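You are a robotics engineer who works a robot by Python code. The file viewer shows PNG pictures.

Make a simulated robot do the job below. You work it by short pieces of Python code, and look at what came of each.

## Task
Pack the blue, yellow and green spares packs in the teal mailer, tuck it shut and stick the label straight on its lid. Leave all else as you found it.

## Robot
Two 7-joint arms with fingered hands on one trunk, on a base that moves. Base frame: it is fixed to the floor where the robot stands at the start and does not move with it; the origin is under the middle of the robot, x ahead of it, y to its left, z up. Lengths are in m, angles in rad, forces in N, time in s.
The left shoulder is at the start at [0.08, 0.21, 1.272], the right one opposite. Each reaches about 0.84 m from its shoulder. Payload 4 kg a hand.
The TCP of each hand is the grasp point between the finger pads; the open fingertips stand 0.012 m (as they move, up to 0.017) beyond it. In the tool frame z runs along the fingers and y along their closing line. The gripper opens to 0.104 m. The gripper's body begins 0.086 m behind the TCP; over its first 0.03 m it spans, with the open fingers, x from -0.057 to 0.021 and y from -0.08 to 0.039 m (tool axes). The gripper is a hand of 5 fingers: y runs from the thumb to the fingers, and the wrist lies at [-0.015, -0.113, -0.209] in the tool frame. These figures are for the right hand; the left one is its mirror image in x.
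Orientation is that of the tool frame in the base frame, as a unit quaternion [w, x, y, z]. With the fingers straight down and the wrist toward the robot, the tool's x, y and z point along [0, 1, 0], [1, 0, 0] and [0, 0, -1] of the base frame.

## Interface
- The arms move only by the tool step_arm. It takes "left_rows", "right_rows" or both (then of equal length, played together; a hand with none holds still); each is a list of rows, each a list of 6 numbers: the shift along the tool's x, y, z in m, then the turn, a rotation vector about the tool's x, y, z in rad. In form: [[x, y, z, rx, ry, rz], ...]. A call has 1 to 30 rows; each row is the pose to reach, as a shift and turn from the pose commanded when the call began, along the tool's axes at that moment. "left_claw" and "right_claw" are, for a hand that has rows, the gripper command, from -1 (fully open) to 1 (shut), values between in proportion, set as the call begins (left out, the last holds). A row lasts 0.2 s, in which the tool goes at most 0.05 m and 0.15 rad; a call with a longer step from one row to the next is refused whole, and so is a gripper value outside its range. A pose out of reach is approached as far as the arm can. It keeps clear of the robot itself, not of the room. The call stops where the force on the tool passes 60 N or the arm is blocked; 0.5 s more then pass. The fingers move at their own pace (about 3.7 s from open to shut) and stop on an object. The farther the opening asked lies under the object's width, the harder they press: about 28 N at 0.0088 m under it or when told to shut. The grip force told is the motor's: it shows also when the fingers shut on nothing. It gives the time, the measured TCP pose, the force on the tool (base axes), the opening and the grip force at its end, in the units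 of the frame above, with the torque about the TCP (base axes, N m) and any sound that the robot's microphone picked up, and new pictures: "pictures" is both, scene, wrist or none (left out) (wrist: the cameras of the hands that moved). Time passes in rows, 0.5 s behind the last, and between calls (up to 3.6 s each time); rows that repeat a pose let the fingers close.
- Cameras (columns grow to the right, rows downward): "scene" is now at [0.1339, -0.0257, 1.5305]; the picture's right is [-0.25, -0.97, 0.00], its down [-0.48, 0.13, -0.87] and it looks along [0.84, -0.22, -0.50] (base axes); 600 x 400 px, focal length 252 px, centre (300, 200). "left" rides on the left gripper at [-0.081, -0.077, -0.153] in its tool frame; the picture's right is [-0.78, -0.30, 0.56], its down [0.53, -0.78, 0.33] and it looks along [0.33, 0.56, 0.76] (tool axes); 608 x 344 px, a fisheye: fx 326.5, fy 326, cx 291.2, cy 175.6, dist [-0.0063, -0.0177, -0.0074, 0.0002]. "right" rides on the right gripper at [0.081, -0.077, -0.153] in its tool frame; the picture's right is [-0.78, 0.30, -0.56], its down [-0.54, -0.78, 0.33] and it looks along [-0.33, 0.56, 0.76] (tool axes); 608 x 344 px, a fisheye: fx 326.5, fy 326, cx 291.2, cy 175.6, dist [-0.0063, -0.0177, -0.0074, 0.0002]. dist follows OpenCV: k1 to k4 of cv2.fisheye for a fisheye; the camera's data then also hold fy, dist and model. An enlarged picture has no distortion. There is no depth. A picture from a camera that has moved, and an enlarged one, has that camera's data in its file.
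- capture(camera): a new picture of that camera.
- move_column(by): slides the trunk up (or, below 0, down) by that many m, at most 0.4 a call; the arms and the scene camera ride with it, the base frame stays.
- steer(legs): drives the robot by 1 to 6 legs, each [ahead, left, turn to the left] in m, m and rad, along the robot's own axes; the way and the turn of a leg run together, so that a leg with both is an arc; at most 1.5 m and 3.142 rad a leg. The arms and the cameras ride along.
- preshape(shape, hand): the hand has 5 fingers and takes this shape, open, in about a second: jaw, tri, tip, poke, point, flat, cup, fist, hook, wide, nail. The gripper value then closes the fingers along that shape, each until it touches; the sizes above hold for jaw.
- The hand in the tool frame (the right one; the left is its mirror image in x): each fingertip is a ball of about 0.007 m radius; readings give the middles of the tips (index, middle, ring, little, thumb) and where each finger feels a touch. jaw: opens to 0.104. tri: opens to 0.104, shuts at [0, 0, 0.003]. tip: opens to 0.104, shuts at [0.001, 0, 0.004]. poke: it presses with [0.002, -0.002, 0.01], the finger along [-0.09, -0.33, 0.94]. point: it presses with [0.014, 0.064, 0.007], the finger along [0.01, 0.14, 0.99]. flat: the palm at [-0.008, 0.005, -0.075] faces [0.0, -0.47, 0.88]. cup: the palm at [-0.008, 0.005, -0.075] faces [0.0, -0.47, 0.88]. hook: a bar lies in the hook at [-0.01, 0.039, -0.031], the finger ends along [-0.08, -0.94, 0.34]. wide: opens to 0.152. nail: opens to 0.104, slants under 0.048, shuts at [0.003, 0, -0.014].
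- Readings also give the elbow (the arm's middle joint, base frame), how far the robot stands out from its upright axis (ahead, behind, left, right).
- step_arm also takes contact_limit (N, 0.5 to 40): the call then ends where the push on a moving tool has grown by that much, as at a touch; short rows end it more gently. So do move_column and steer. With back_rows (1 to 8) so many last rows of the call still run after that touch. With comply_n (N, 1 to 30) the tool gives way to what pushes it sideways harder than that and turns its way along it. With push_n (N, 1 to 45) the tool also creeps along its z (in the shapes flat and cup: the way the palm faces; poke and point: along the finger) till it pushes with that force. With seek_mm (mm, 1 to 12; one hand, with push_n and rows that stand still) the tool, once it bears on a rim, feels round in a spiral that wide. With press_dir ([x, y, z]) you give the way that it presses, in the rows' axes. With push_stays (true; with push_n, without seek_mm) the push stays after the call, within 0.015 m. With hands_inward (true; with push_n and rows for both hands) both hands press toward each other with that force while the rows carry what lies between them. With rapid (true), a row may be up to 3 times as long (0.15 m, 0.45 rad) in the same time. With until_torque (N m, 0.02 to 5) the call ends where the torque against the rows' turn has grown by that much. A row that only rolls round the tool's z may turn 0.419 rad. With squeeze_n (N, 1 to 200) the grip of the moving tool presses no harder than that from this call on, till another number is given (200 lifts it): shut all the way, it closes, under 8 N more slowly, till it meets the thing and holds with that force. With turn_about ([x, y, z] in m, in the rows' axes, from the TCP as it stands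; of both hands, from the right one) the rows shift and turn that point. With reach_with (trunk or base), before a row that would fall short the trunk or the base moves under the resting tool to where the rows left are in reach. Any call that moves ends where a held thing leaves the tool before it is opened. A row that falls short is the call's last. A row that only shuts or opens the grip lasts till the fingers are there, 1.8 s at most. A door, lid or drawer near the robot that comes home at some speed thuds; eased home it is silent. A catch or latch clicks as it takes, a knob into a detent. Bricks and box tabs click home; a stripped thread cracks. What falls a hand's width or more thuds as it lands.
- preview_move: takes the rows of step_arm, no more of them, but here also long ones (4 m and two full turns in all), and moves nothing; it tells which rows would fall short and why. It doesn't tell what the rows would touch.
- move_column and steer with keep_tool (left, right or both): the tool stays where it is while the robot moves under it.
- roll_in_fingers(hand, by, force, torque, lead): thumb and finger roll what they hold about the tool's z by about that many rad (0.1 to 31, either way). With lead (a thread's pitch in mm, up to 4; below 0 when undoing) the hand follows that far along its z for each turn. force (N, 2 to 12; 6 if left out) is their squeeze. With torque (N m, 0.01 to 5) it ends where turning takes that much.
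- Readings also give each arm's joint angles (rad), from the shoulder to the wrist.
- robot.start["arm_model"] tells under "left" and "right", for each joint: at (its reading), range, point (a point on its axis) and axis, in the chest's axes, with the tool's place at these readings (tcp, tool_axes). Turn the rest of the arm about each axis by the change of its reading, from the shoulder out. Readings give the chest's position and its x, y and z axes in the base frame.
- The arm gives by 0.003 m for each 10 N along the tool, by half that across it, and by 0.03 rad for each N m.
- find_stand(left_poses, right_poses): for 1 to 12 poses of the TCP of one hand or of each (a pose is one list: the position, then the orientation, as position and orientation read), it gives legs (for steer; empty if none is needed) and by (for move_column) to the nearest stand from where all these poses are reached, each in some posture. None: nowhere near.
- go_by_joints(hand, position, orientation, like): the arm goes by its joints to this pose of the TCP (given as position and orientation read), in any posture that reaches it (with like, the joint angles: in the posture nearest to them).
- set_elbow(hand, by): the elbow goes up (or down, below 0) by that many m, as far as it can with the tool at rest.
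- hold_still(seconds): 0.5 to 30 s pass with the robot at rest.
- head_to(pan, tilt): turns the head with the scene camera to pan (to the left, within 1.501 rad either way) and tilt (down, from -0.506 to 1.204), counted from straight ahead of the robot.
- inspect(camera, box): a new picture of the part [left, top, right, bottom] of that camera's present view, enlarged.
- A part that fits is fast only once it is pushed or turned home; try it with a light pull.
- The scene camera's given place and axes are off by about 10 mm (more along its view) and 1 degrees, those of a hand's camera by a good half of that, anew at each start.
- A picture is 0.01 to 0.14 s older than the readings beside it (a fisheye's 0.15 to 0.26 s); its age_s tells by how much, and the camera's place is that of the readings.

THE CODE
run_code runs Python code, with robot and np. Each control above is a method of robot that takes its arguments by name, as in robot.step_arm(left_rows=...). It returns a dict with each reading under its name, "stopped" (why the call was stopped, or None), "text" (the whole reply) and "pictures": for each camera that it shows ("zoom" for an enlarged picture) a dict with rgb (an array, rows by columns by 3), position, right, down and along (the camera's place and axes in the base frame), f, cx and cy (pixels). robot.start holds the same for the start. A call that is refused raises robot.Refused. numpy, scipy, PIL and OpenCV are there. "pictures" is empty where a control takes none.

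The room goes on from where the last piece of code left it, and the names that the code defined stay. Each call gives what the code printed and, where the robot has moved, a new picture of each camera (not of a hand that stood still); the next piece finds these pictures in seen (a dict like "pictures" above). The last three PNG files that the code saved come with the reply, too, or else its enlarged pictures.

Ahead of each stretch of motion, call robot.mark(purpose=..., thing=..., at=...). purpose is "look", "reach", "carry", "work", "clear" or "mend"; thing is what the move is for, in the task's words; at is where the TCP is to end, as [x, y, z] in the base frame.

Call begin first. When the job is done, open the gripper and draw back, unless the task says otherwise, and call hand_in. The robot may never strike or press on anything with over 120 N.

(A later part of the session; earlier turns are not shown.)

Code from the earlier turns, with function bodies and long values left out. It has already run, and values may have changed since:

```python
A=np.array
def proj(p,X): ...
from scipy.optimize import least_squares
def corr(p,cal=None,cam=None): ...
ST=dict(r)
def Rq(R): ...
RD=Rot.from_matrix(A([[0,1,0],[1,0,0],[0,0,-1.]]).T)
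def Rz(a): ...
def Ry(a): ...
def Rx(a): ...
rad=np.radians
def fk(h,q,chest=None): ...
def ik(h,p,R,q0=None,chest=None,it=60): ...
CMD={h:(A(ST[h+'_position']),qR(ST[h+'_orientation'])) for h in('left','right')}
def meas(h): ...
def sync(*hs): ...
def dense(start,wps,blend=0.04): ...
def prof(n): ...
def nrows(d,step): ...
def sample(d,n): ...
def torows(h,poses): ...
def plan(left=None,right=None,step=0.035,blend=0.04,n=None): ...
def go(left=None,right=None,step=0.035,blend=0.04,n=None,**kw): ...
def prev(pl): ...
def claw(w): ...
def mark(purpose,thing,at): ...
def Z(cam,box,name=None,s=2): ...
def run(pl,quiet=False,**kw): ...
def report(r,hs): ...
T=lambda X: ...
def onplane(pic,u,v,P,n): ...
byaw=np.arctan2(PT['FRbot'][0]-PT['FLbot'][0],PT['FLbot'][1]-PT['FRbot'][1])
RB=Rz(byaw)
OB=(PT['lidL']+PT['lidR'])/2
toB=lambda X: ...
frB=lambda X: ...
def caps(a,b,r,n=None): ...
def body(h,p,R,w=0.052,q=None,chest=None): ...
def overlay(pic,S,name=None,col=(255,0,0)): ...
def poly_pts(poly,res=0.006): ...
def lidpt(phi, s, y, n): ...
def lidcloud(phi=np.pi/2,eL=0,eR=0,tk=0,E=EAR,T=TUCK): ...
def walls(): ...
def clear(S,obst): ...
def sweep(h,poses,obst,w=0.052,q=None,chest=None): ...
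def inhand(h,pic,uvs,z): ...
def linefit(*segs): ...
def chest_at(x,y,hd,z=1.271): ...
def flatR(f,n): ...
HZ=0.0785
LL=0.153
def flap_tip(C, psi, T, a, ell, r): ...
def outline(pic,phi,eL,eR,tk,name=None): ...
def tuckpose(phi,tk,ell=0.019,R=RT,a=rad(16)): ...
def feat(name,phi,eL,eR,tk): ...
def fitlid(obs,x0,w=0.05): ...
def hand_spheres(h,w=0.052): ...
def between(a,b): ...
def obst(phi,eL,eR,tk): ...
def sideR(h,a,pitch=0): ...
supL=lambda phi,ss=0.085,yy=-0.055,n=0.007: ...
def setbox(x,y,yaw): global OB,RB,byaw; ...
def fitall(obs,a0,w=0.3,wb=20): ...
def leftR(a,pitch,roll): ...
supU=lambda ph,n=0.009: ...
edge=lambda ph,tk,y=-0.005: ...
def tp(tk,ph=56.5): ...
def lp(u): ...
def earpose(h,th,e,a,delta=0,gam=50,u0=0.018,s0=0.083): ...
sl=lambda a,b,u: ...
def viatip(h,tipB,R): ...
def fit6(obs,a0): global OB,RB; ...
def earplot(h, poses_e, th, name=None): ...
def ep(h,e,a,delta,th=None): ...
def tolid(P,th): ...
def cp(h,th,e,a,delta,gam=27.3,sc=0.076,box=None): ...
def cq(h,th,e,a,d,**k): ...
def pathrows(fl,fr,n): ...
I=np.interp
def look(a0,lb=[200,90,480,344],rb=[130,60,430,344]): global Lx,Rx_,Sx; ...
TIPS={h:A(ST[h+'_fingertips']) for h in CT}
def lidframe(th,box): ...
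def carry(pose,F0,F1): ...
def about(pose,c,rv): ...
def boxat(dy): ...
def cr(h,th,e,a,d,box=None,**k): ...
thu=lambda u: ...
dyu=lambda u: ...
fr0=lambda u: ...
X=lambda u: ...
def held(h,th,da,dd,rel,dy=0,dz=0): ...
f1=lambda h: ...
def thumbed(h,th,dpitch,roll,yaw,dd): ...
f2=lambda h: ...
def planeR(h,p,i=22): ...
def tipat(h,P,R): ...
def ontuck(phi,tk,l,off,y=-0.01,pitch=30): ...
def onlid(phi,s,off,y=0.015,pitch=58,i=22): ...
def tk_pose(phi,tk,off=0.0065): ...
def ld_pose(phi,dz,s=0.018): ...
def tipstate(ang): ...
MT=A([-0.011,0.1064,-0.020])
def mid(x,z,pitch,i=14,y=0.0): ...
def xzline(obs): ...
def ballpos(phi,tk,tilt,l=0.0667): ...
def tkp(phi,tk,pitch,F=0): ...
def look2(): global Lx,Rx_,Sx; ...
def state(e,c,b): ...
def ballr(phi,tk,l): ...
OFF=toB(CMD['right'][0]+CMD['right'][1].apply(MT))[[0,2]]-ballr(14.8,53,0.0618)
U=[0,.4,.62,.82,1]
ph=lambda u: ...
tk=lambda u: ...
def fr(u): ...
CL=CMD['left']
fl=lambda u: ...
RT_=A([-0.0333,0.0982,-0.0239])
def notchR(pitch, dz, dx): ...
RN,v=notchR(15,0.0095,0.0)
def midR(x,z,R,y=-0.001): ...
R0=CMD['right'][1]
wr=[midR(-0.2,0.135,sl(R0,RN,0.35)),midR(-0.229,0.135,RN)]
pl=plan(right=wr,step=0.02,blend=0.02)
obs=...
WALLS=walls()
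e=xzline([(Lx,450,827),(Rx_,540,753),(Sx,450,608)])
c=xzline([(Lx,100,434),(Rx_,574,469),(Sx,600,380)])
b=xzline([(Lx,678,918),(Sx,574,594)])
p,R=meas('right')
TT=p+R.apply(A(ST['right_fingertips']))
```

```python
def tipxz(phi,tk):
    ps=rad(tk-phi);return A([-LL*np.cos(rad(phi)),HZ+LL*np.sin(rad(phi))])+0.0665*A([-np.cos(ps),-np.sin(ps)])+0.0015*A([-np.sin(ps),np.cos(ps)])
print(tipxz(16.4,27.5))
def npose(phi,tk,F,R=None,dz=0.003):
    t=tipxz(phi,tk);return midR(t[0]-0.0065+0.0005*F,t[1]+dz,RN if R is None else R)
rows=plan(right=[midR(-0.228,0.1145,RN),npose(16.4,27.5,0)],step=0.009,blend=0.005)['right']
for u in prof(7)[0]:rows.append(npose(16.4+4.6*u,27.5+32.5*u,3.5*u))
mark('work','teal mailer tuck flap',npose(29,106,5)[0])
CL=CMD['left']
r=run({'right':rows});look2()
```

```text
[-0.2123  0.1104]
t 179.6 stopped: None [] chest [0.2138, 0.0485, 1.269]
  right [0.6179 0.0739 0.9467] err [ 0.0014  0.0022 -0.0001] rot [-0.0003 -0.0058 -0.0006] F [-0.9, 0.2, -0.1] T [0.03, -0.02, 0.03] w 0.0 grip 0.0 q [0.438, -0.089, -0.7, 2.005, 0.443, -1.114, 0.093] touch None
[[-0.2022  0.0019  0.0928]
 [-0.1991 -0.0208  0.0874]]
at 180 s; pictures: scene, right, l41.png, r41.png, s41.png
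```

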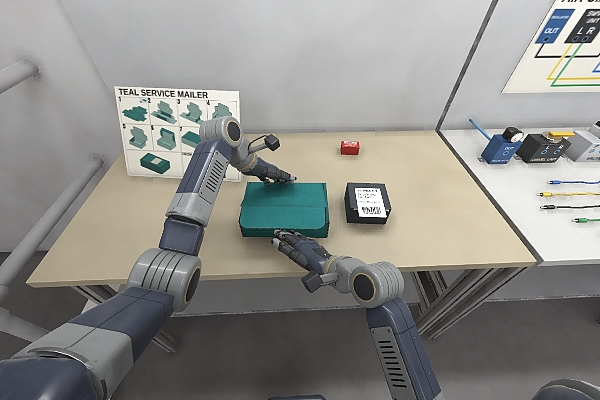

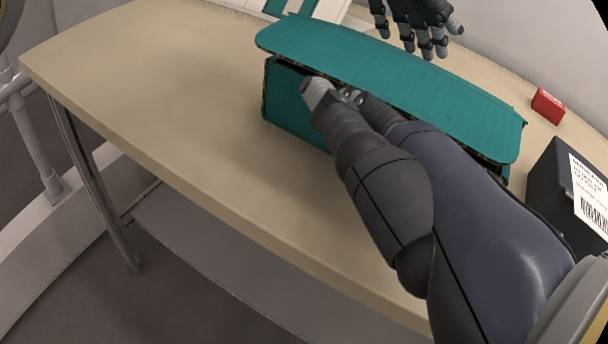

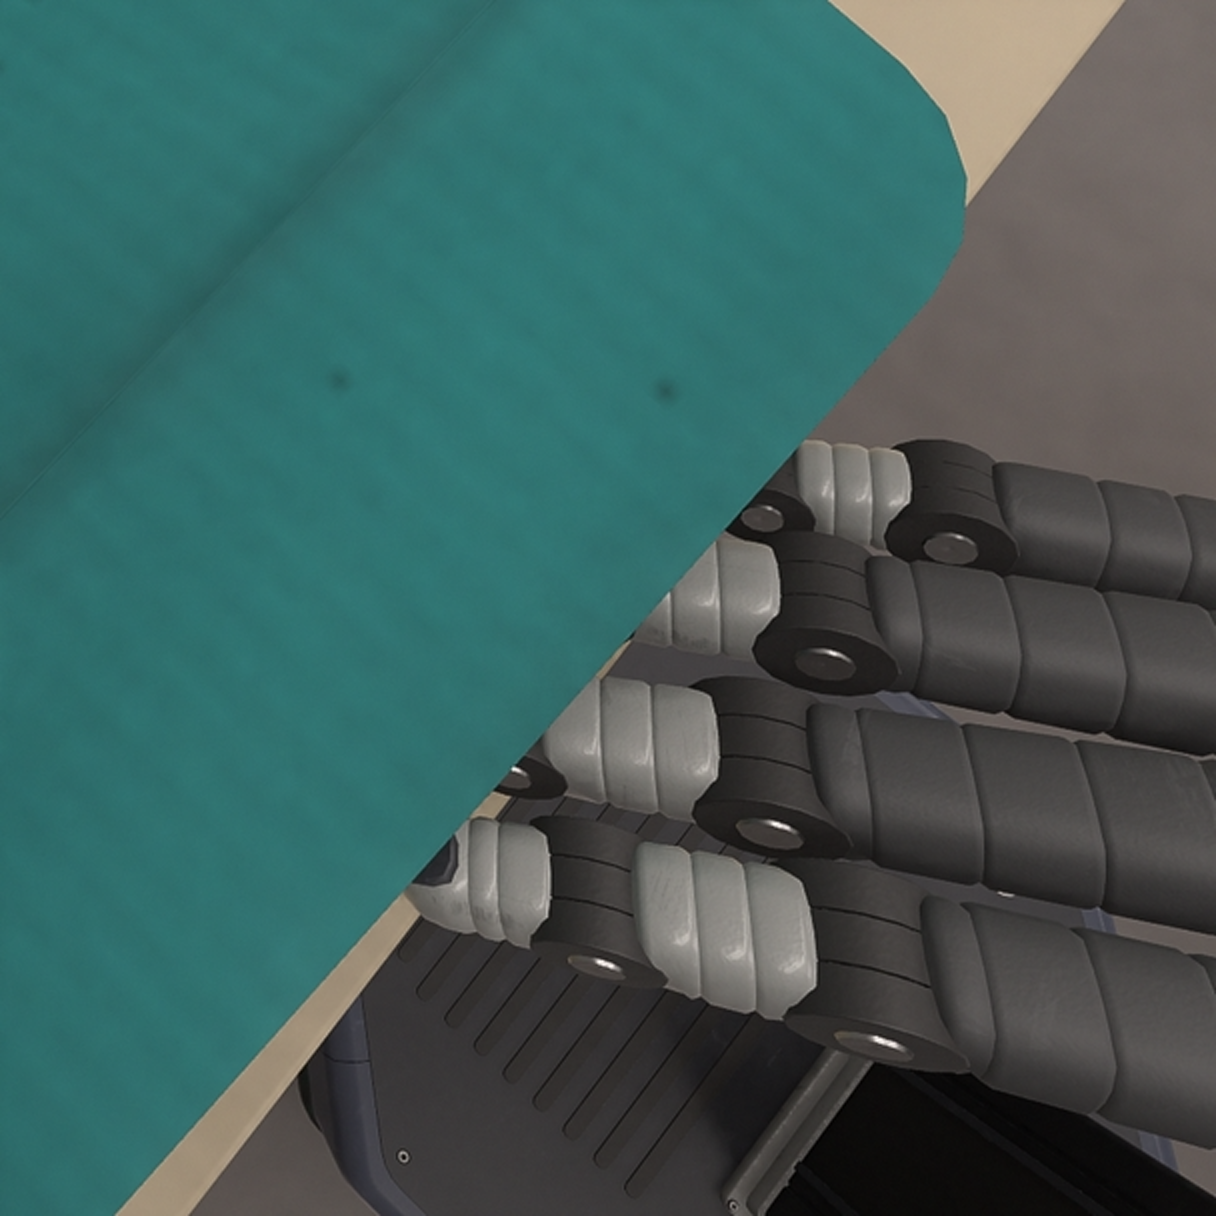

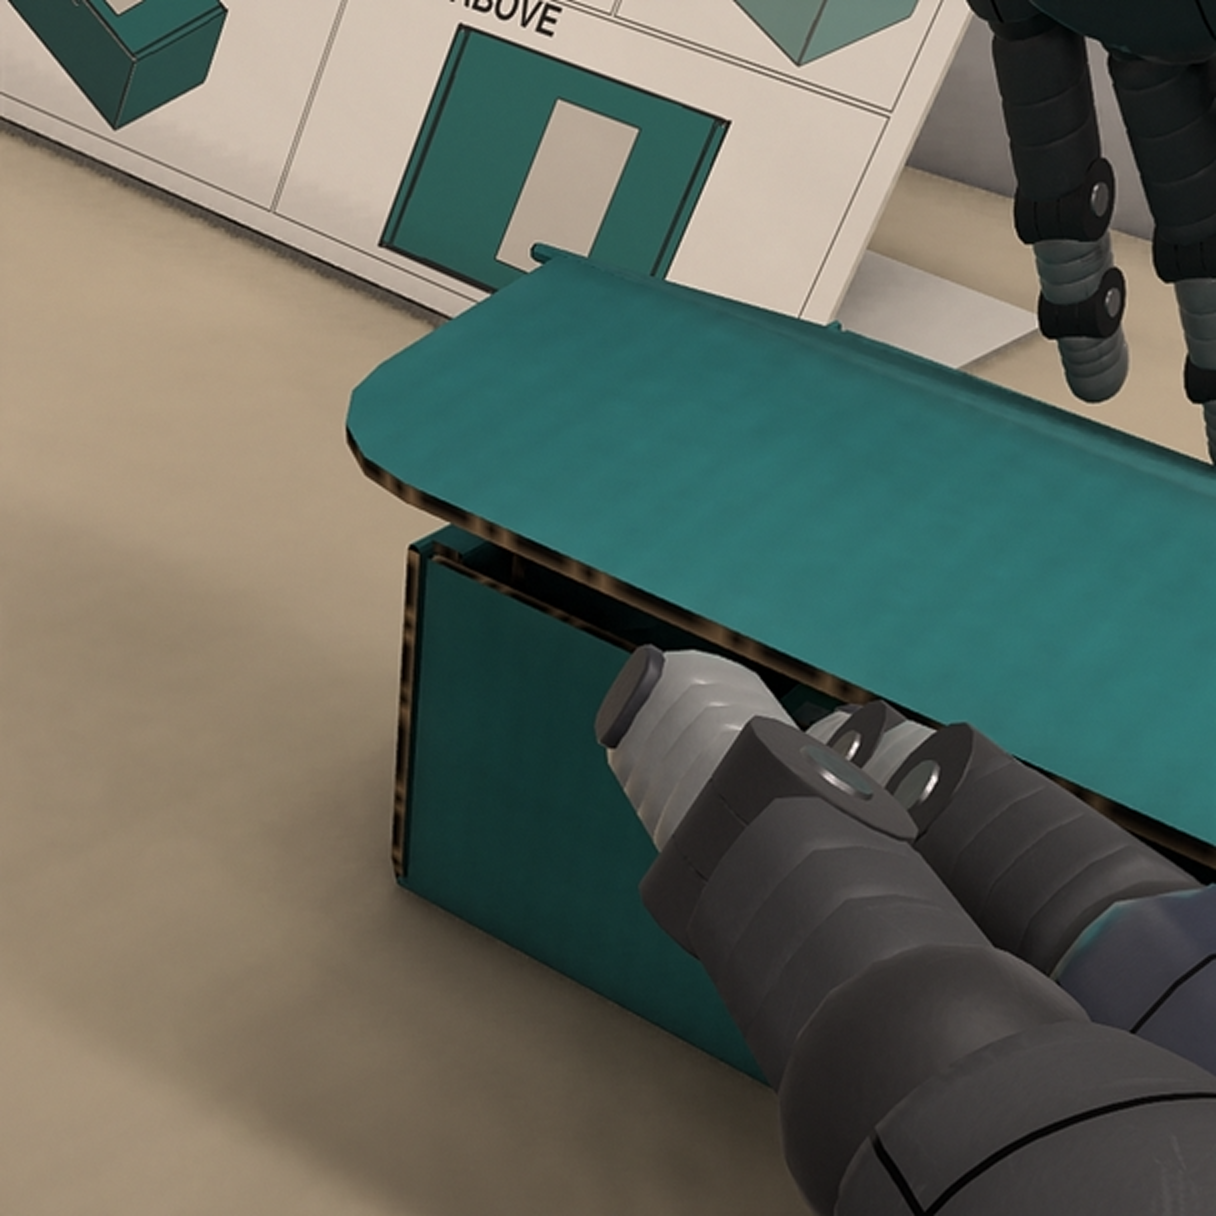

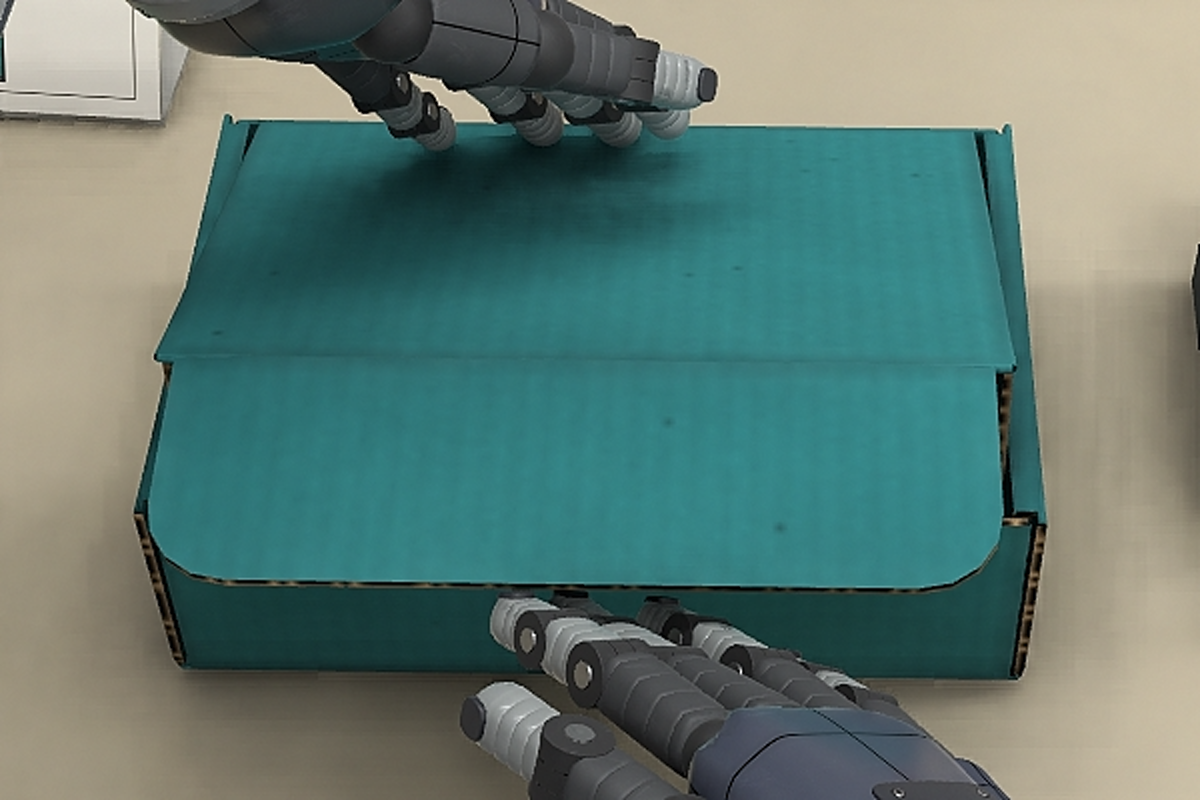

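```python
obs=[(Sx,'edge',400,585),(Sx,'edge',880,591),(Sx,'FLbot',183,665),(Sx,'FRbot',1016,676),(Sx,'FRtop',1028,522),(Sx,'lidL',157,357),(Sx,'lidR',1014,368),(Rx_,'edge',600,580),(Rx_,'FLbot',399,877),(Rx_,'lidL',535,251),(Lx,'edge',300,1016)]
ang=fitall(obs,[19,89,89,28],wb=5);WALLS=walls();PH,TK=np.degrees(ang[[0,3]])
e=xzline([(Lx,400,902),(Rx_,600,572),(Sx,450,583)]);t=tipxz(PH,TK);print(t,ST['right_fingertips'])
RN,v=notchR(15,0.0108,0.0)
zt=t[1]
wr=[midR(-0.226,0.099,RN),midR(-0.226,zt+0.0055,RN),midR(t[0]-0.006,zt+0.005,RN),midR(t[0]+0.003,zt+0.003,RN)]
mark('mend','teal mailer tuck flap',wr[-1][0])
r=go(right=wr,step=0.009,blend=0.006);look2();print(ST['right_fingertips'])
```

```text
phi,eL,eR,tk [17.7521 89.     89.     26.2054] box [0.9229 0.0792 0.879 ] -1.5433283497762607 res [-0.6 -0.3  1.2  1.4  0.1  1.6  1.7 -0.9  0.4  2.4 -0.4  2.5 -1.9 -0.8  0.9 -2.3 -1.5 -3.7]
[-0.2106  0.1166] res [-0.0001 -0.0003  0.0003]
[-0.2117  0.1169] [[0.0124, 0.0958, -0.0245], [-0.011, 0.1031, -0.0167], [-0.0327, 0.0981, -0.0245], [-0.0554, 0.0761, -0.0355], [0.0401, 0.0574, -0.0471]]
t 182.1 stopped: None [] chest [0.2134, 0.0484, 1.269]
  right [0.609  0.0751 0.9743] err [ 0.0003  0.0017 -0.0001] rot [-0.0007 -0.0026 -0.0068] F [0.3, 0.4, 0.1] T [-0.02, 0.03, -0.01] w 0.0 grip 0.0 q [0.438, -0.051, -0.689, 2.061, 0.504, -1.197, 0.171] touch None
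[[-0.2111  0.0019  0.1148]
 [-0.2089 -0.0215  0.11  ]]
[[0.0124, 0.0958, -0.0245], [-0.0117, 0.1038, -0.0145], [-0.0327, 0.0981, -0.0245], [-0.0554, 0.0761, -0.0355], [0.0401, 0.0574, -0.0471]]
at 182 s; pictures: scene, right, l41.png, r41.png, s41.png
```

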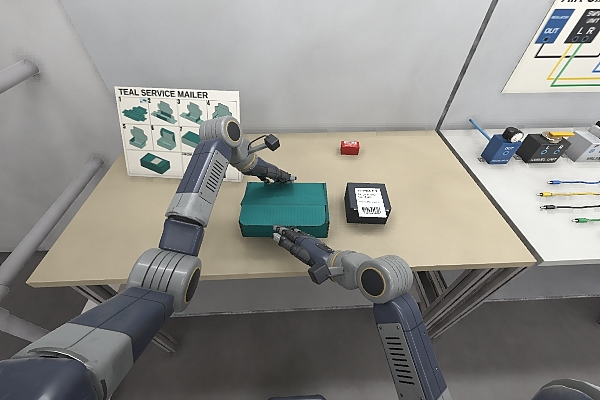

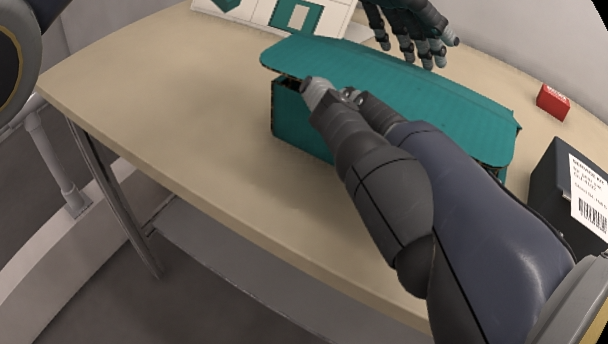

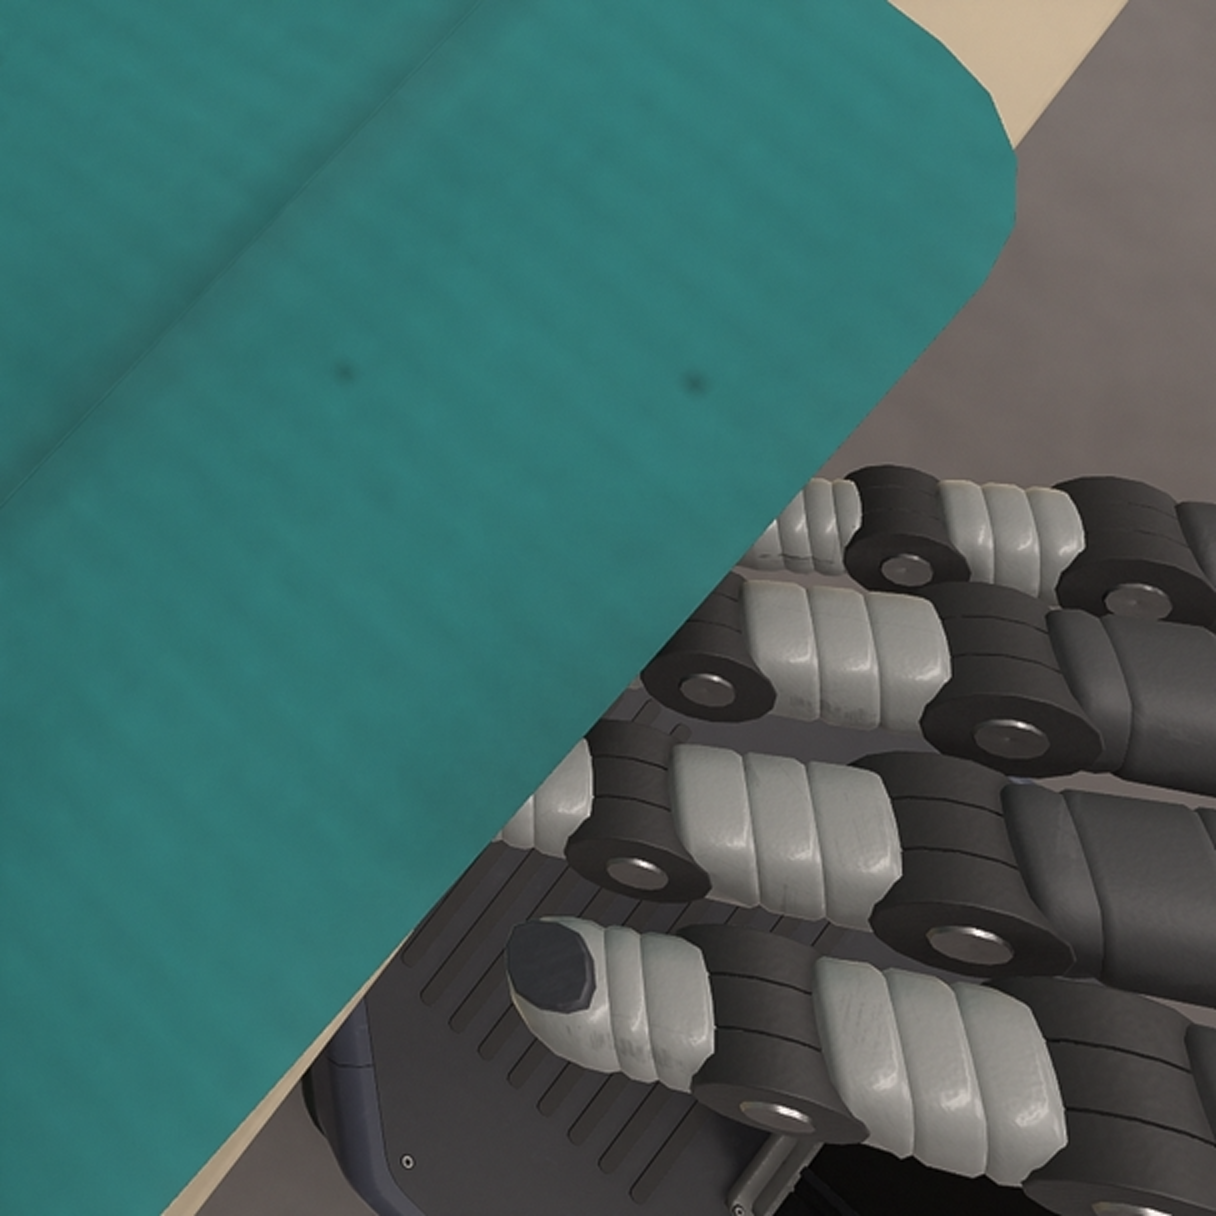

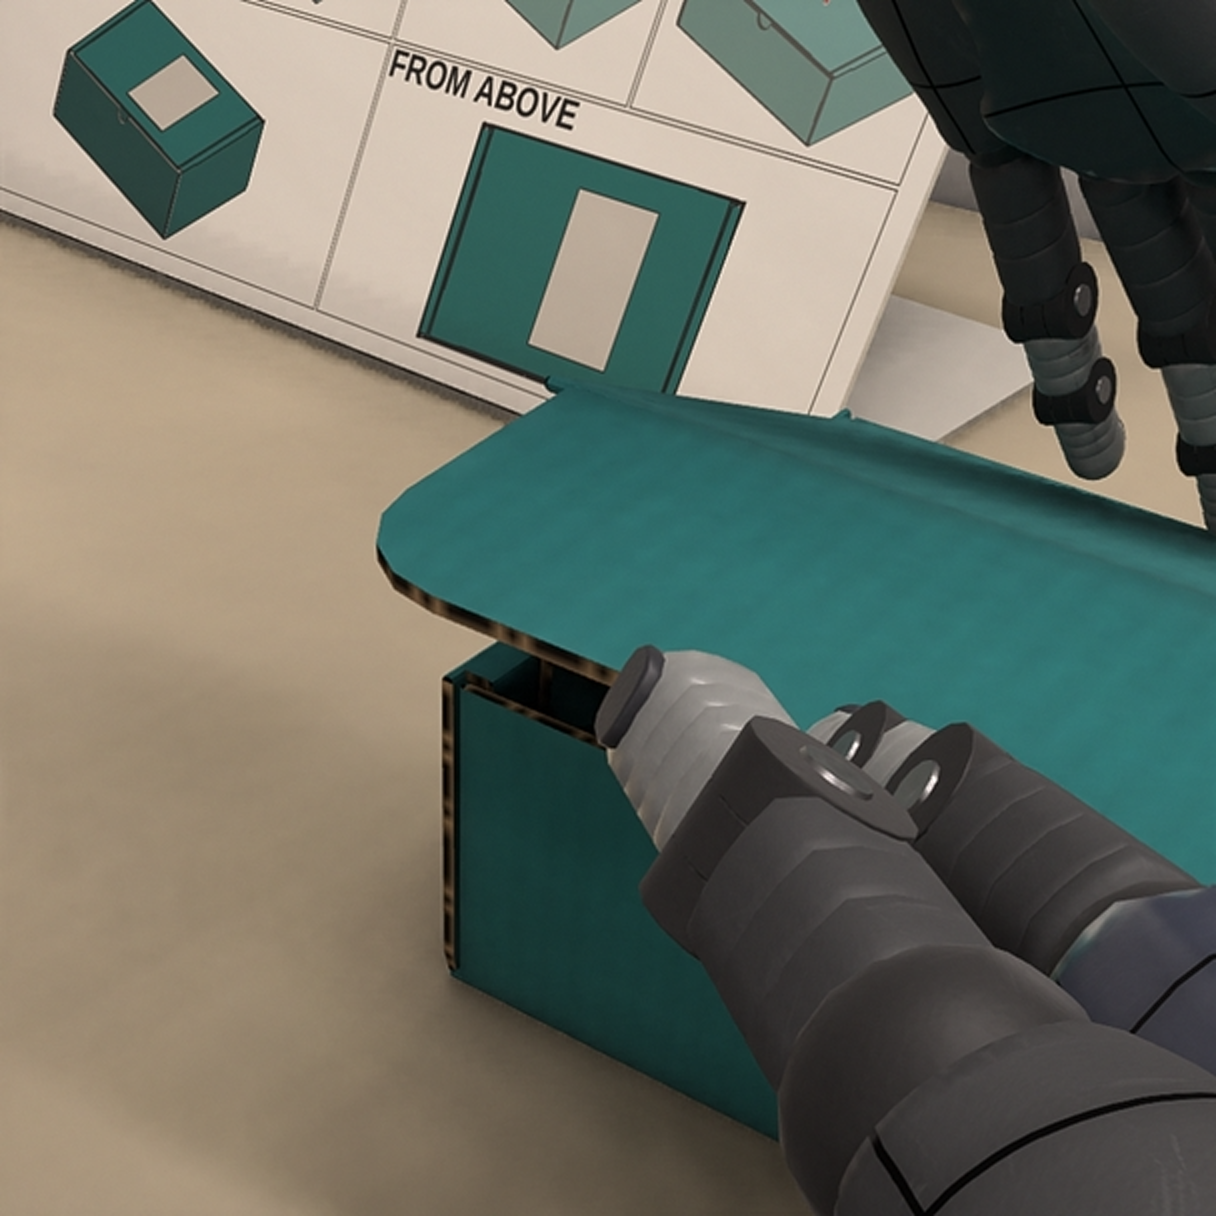

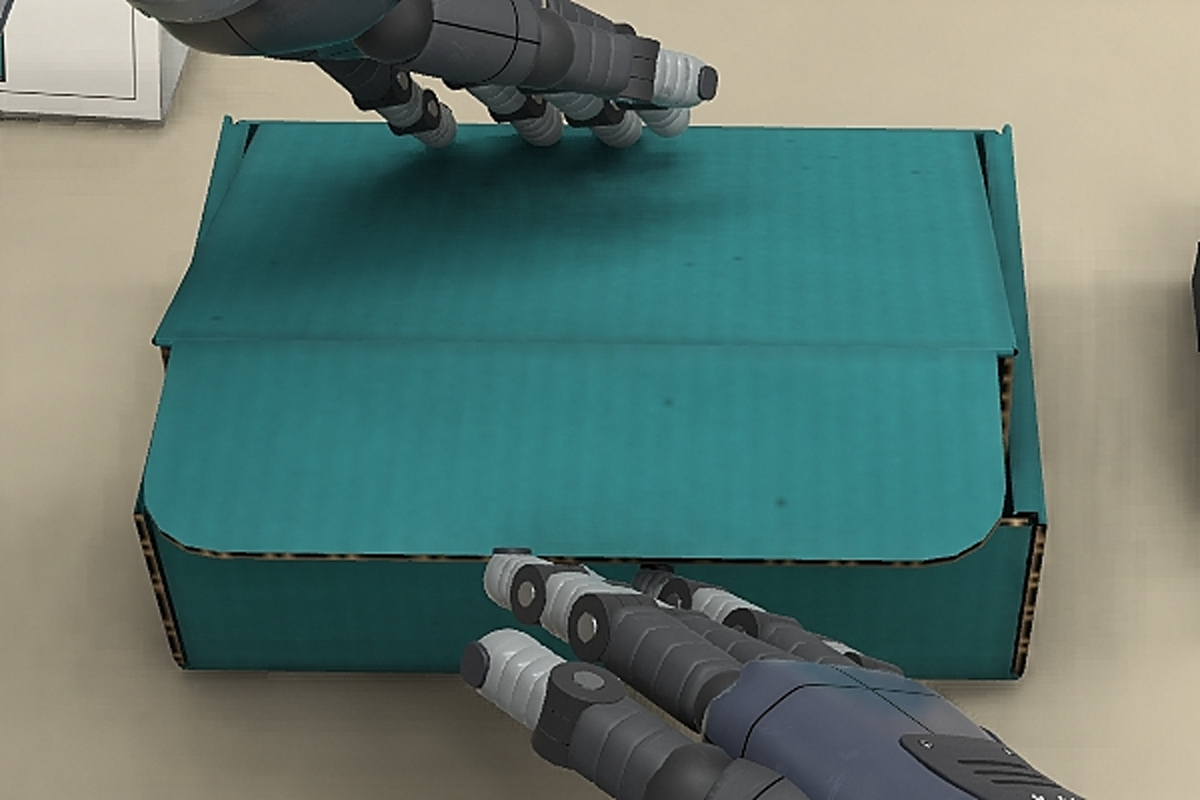

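```python
mark('mend','teal mailer tuck flap',CMD['right'][0])
print(clear(body('right',*CMD['right'],0.104),obst(20,89,89,26)))
r=robot.preshape(shape='jaw',hand='right');ST.clear();ST.update(r)
print(ST['right_fingertips'],ST['right_gripper_width'])
R42=Z('right',[230,60,480,300],'r42.png');L42=Z('left',[420,200,608,344],'l42.png');S42=Z('scene',[225,175,345,290],'s42.png')
```

```text
{'lid': 0.094, 'earL': 0.1518, 'earR': 0.1085, 'tuck': 0.0229, 'walls': 0.0777, 'card': 0.3818, 'disp': 0.1783}
[[0.0063, 0.0598, 0.002], [-0.0109, 0.0618, 0.0038], [-0.0285, 0.064, -0.0007], [-0.0435, 0.0611, -0.0222], [0.008, -0.0538, 0.003]] 0.0975
at 183 s; pictures: scene, right, r42.png, l42.png, s42.png
```

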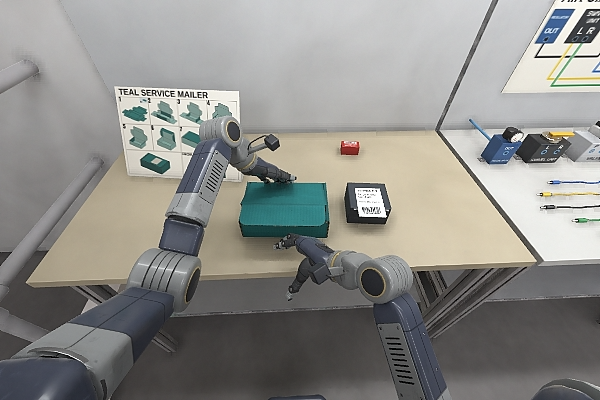

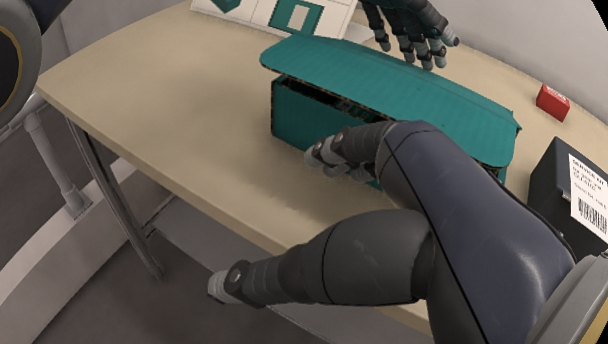

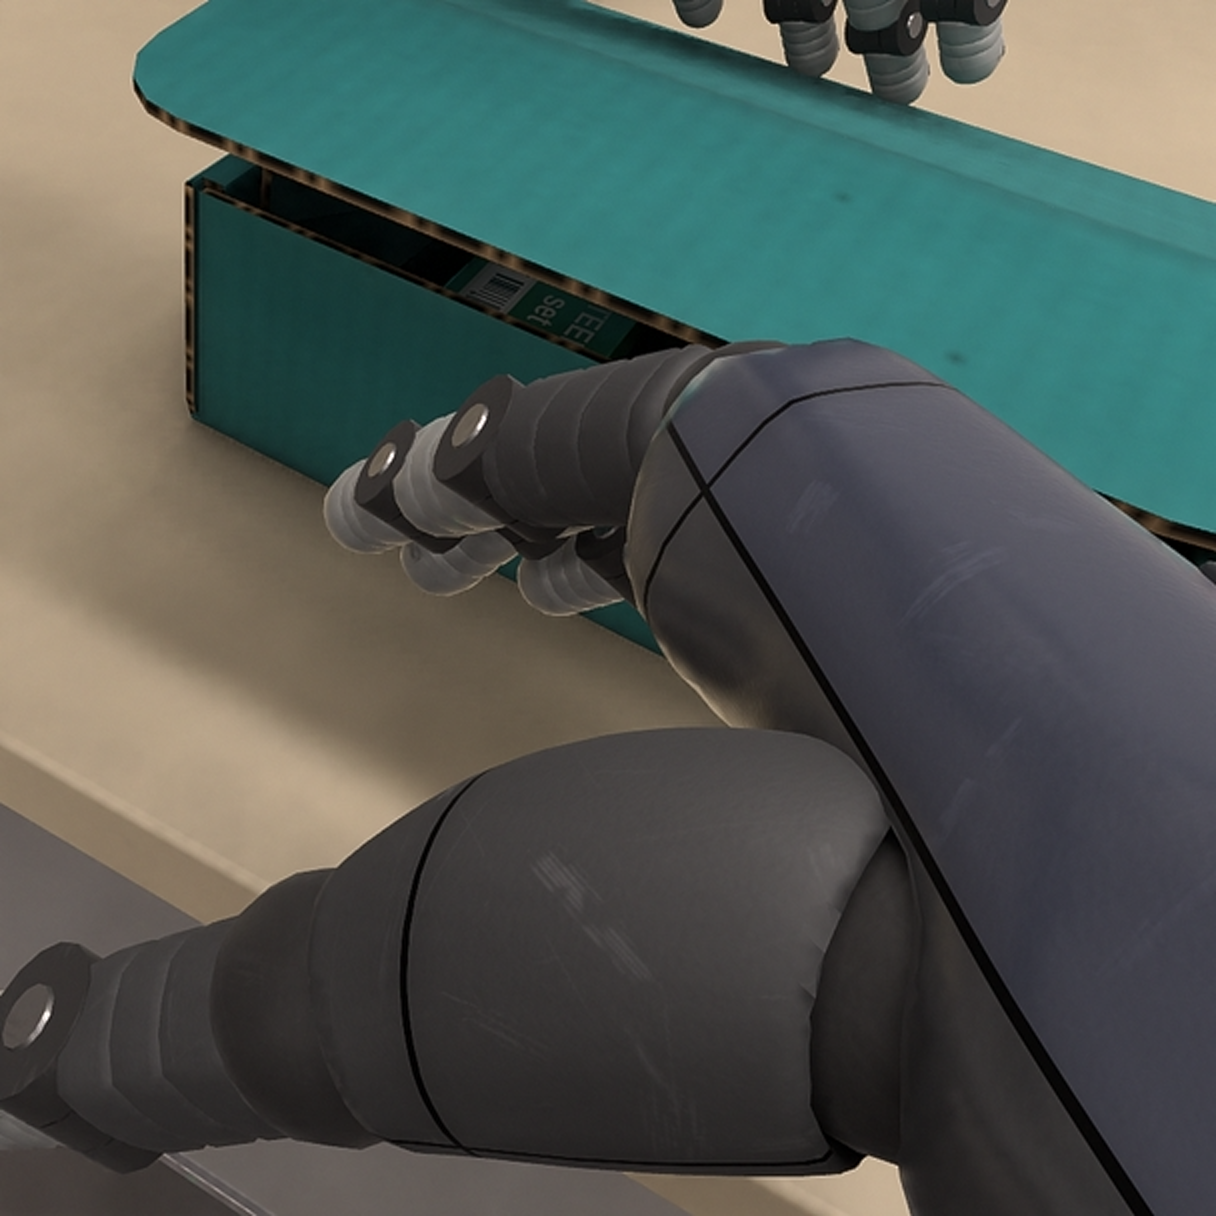

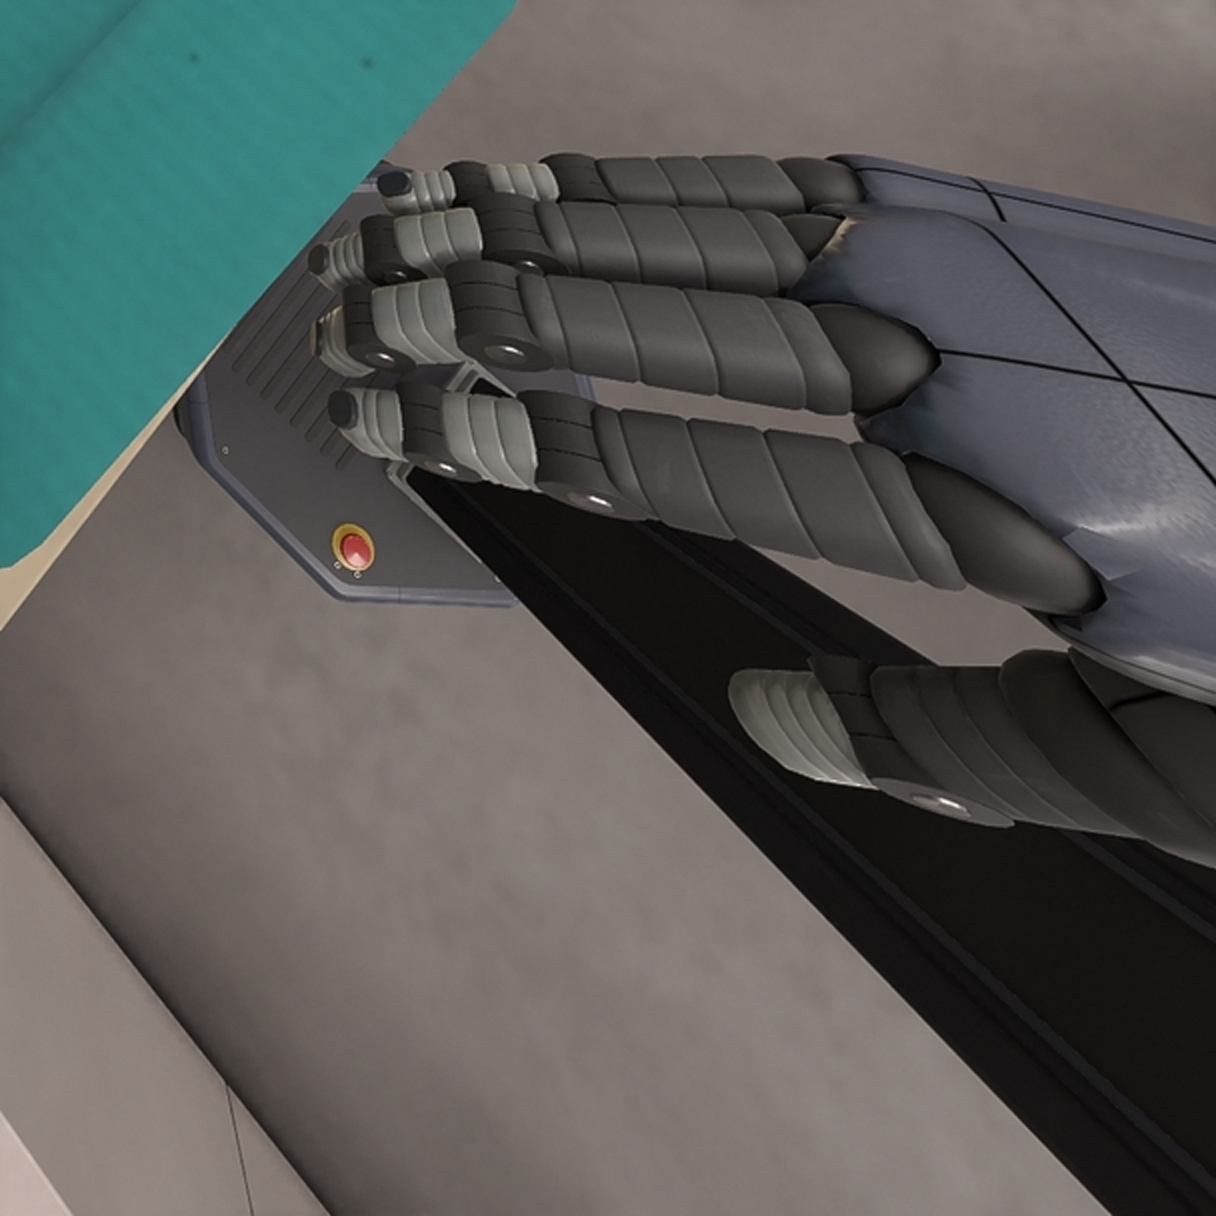

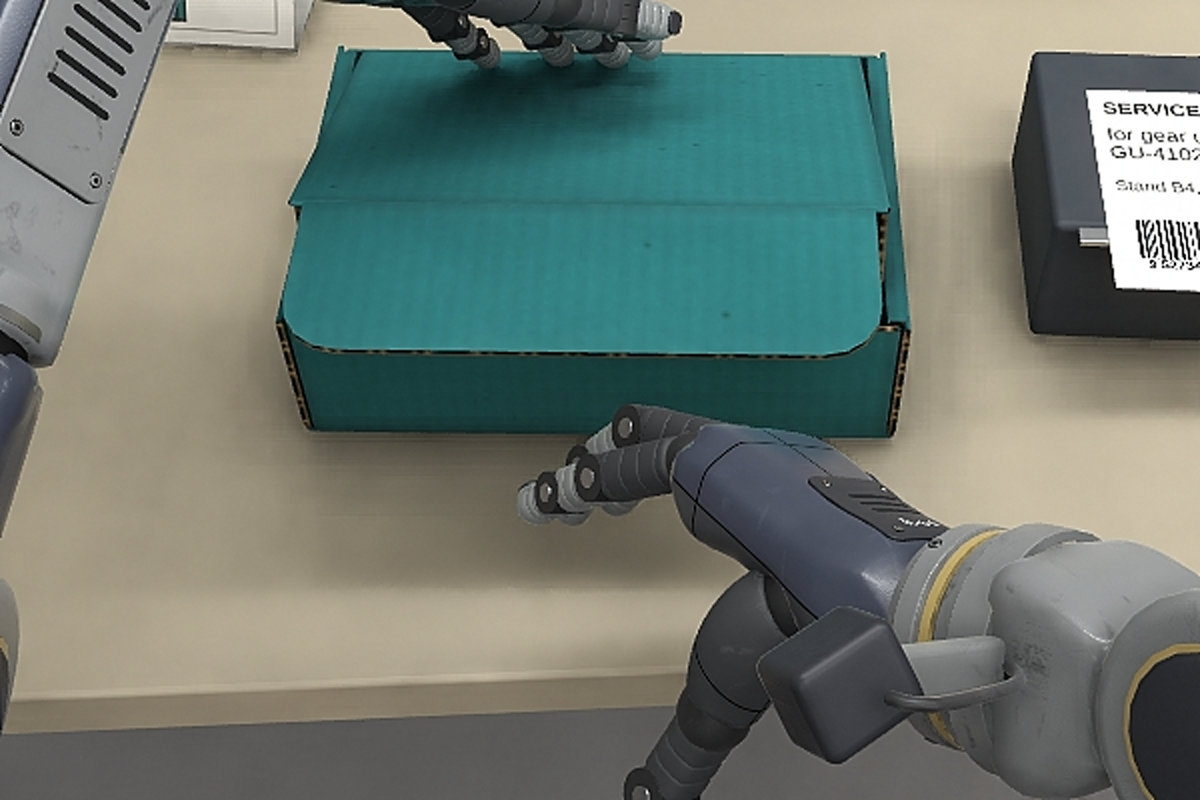

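```python
def tri3(obs):
    M=np.zeros((3,3));b=np.zeros(3);L=[]
    for pic,u,v in obs:
        c=corr(pic);d=c['right']*(u-c['cx'])/c['f']+c['down']*(v-c['cy'])/c['f']+c['along'];d/=np.linalg.norm(d);P=np.eye(3)-np.outer(d,d);M+=P;b+=P@c['position'];L.append((P,c['position']))
    x=np.linalg.solve(M,b);return x,[round(float(np.linalg.norm(P@(x-o))),4) for P,o in L]
p,R=meas('right')
for nm,o in dict(mPIP=[(L42,507,351),(S42,625,425)],mDIP=[(L42,380,356),(S42,575,463)],iPIP=[(L42,592,500),(S42,586,477),(R42,471,424)],iDIP=[(L42,440,465),(S42,545,492),(R42,383,460)],itip=[(L42,355,415),(S42,535,505),(R42,365,510)]).items():
    x,e=tri3(o);print(nm,R.inv().apply(x-p),e)
obs=[(S42,'edge',400,352),(S42,'edge',800,357),(S42,'FLbot',309,428),(S42,'FRbot',890,435),(S42,'FRtop',897,328),(S42,'lidL',290,203),(S42,'lidR',888,210),(R42,'edge',400,222),(R42,'FLbot',194,412),(L42,'edge',150,427),(L42,'crease',50,87)]
ang=fitall(obs,[20,89,89,26],wb=5);WALLS=walls();PH,TK=np.degrees(ang[[0,3]]);print(tipxz(PH,TK))
print(ST['left_ft_force'],ST['left_wrist_torque'],ST['left_touch'])
```

```text
mPIP [-0.0021  0.0666 -0.0422] [0.0003, 0.0003]
mDIP [-0.0037  0.07   -0.0118] [0.0004, 0.0004]
iPIP [ 0.0162  0.0495 -0.0373] [0.0001, 0.0008, 0.0009]
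iDIP [ 0.0138  0.0583 -0.0129] [0.0002, 0.001, 0.001]
itip [0.0049 0.0638 0.0047] [0.0004, 0.0012, 0.0011]
phi,eL,eR,tk [19.6927 89.     89.     23.3372] box [0.9226 0.0805 0.879 ] -1.242515891108588 res [-0.  -1.1  0.8  2.8 -1.5  1.5  1.1 -1.1 -0.8  2.7 -1.1  1.5 -4.3 -0.   4.  -8.1  7.8]
[-0.2105  0.1273]
[1.2, 0.3, 2.8] [-0.06, -0.35, 0.04] [None, [0.0114, 0.1064, -0.0138], [0.0346, 0.0969, -0.0192], None, None]
at 183 s; pictures: none, as the robot has not moved
```

```python
BK=A([-0.011,0.0735,-0.023])
def back(x,z,over,y=0.0):
    R=RB*Ry(rad(over))*RD;return frB([x,y,z])-R.apply(BK),R
wr=[back(-0.226,0.126,-2),back(-0.213,0.126,-2)]
pl=plan(right=wr,step=0.035,blend=0.008);q=sweep('right',pl['right'],obst(PH,89,89,25),0.104)
SL=body('left',*meas('left'),'flat',A(ST['left_joint angles']))
for P in(back(-0.19,0.122,-2),back(-0.148,0.116,-2),back(-0.148,0.1,30)):
    q=sweep('right',[P],dict(walls=WALLS),0.104,q);print(between(SL,body('right',*P,0.104,q)))
rows=pl['right']+[back(-0.213+0.028*u,0.126-0.005*u*u,-2) for u in prof(7)[0]]
mark('work','teal mailer tuck flap',back(-0.148,0.116,-2)[0])
r=run({'right':rows});print(ST['right_fingertips'],ST['left_ft_force'],ST['left_wrist_torque'])
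def look2():
    global Sx,Lx,Rx_
    Lx=Z('left',[330,170,560,344],'l41.png');Rx_=Z('right',[200,30,430,230],'r41.png');Sx=Z('scene',[230,170,340,250],'s41.png')
    p,R=meas('right');print(toB(p+R.apply(A(ST['right_fingertips'])[:3])))
look2()
```

```text
right ik err 0.0001 q [-0.1188  0.5831 -0.9047  1.8078 -0.1415 -1.8338  1.0067] {'lid': (0.0747, 9), 'earL': (0.1205, 9), 'earR': (0.108, 9), 'tuck': (0.0035, 9), 'walls': (0.0659, 9), 'card': (0.3504, 9), 'disp': (0.179, 0), 'table': (0.079, 0), 'wall': (0.6367, 9)}
right ik err 0.0 q [-0.1034  0.6104 -0.8829  1.7427 -0.1135 -1.7758  0.9847] {'walls': (0.0428, 0), 'table': (0.0865, 0), 'wall': (0.6137, 0)}
-0.0044
right ik err 0.0 q [-0.0885  0.6699 -0.8444  1.6128 -0.0629 -1.6743  0.9484] {'walls': (0.0052, 0), 'table': (0.0805, 0), 'wall': (0.5717, 0)}
-0.0104
right ik err 0.0 q [-0.1979  0.9787 -0.5684  1.1807  0.4219 -1.9369  0.7957] {'walls': (0.0109, 0), 'table': (0.0764, 0), 'wall': (0.565, 0)}
-0.0262
t 187.0 stopped: None [] chest [0.2139, 0.0485, 1.2706]
  right [0.6644 0.0997 0.975 ] err [-0.0009  0.0026  0.0006] rot [-0.0038 -0.0061 -0.0053] F [-7.1, -0.8, 1.4] T [0.04, -0.24, -0.16] w 0.0955 grip 0.0 q [-0.108, 0.613, -0.89, 1.733, -0.124, -1.772, 0.997] touch [None, [-0.0103, 0.0725, -0.027], None, None, None]
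[[0.006, 0.0587, 0.0027], [-0.0123, 0.0596, 0.0041], [-0.0284, 0.0602, 0.0004], [-0.0432, 0.0577, -0.0197], [-0.0002, -0.0595, 0.0011]] [6.6, 0.4, 5.8] [-0.08, -0.56, 0.14]
[[-0.1998  0.0192  0.0957]
 [-0.1989  0.0009  0.0944]
 [-0.1986 -0.0152  0.0982]]
at 190 s; pictures: scene, right, left, l41.png, r41.png, s41.png
```

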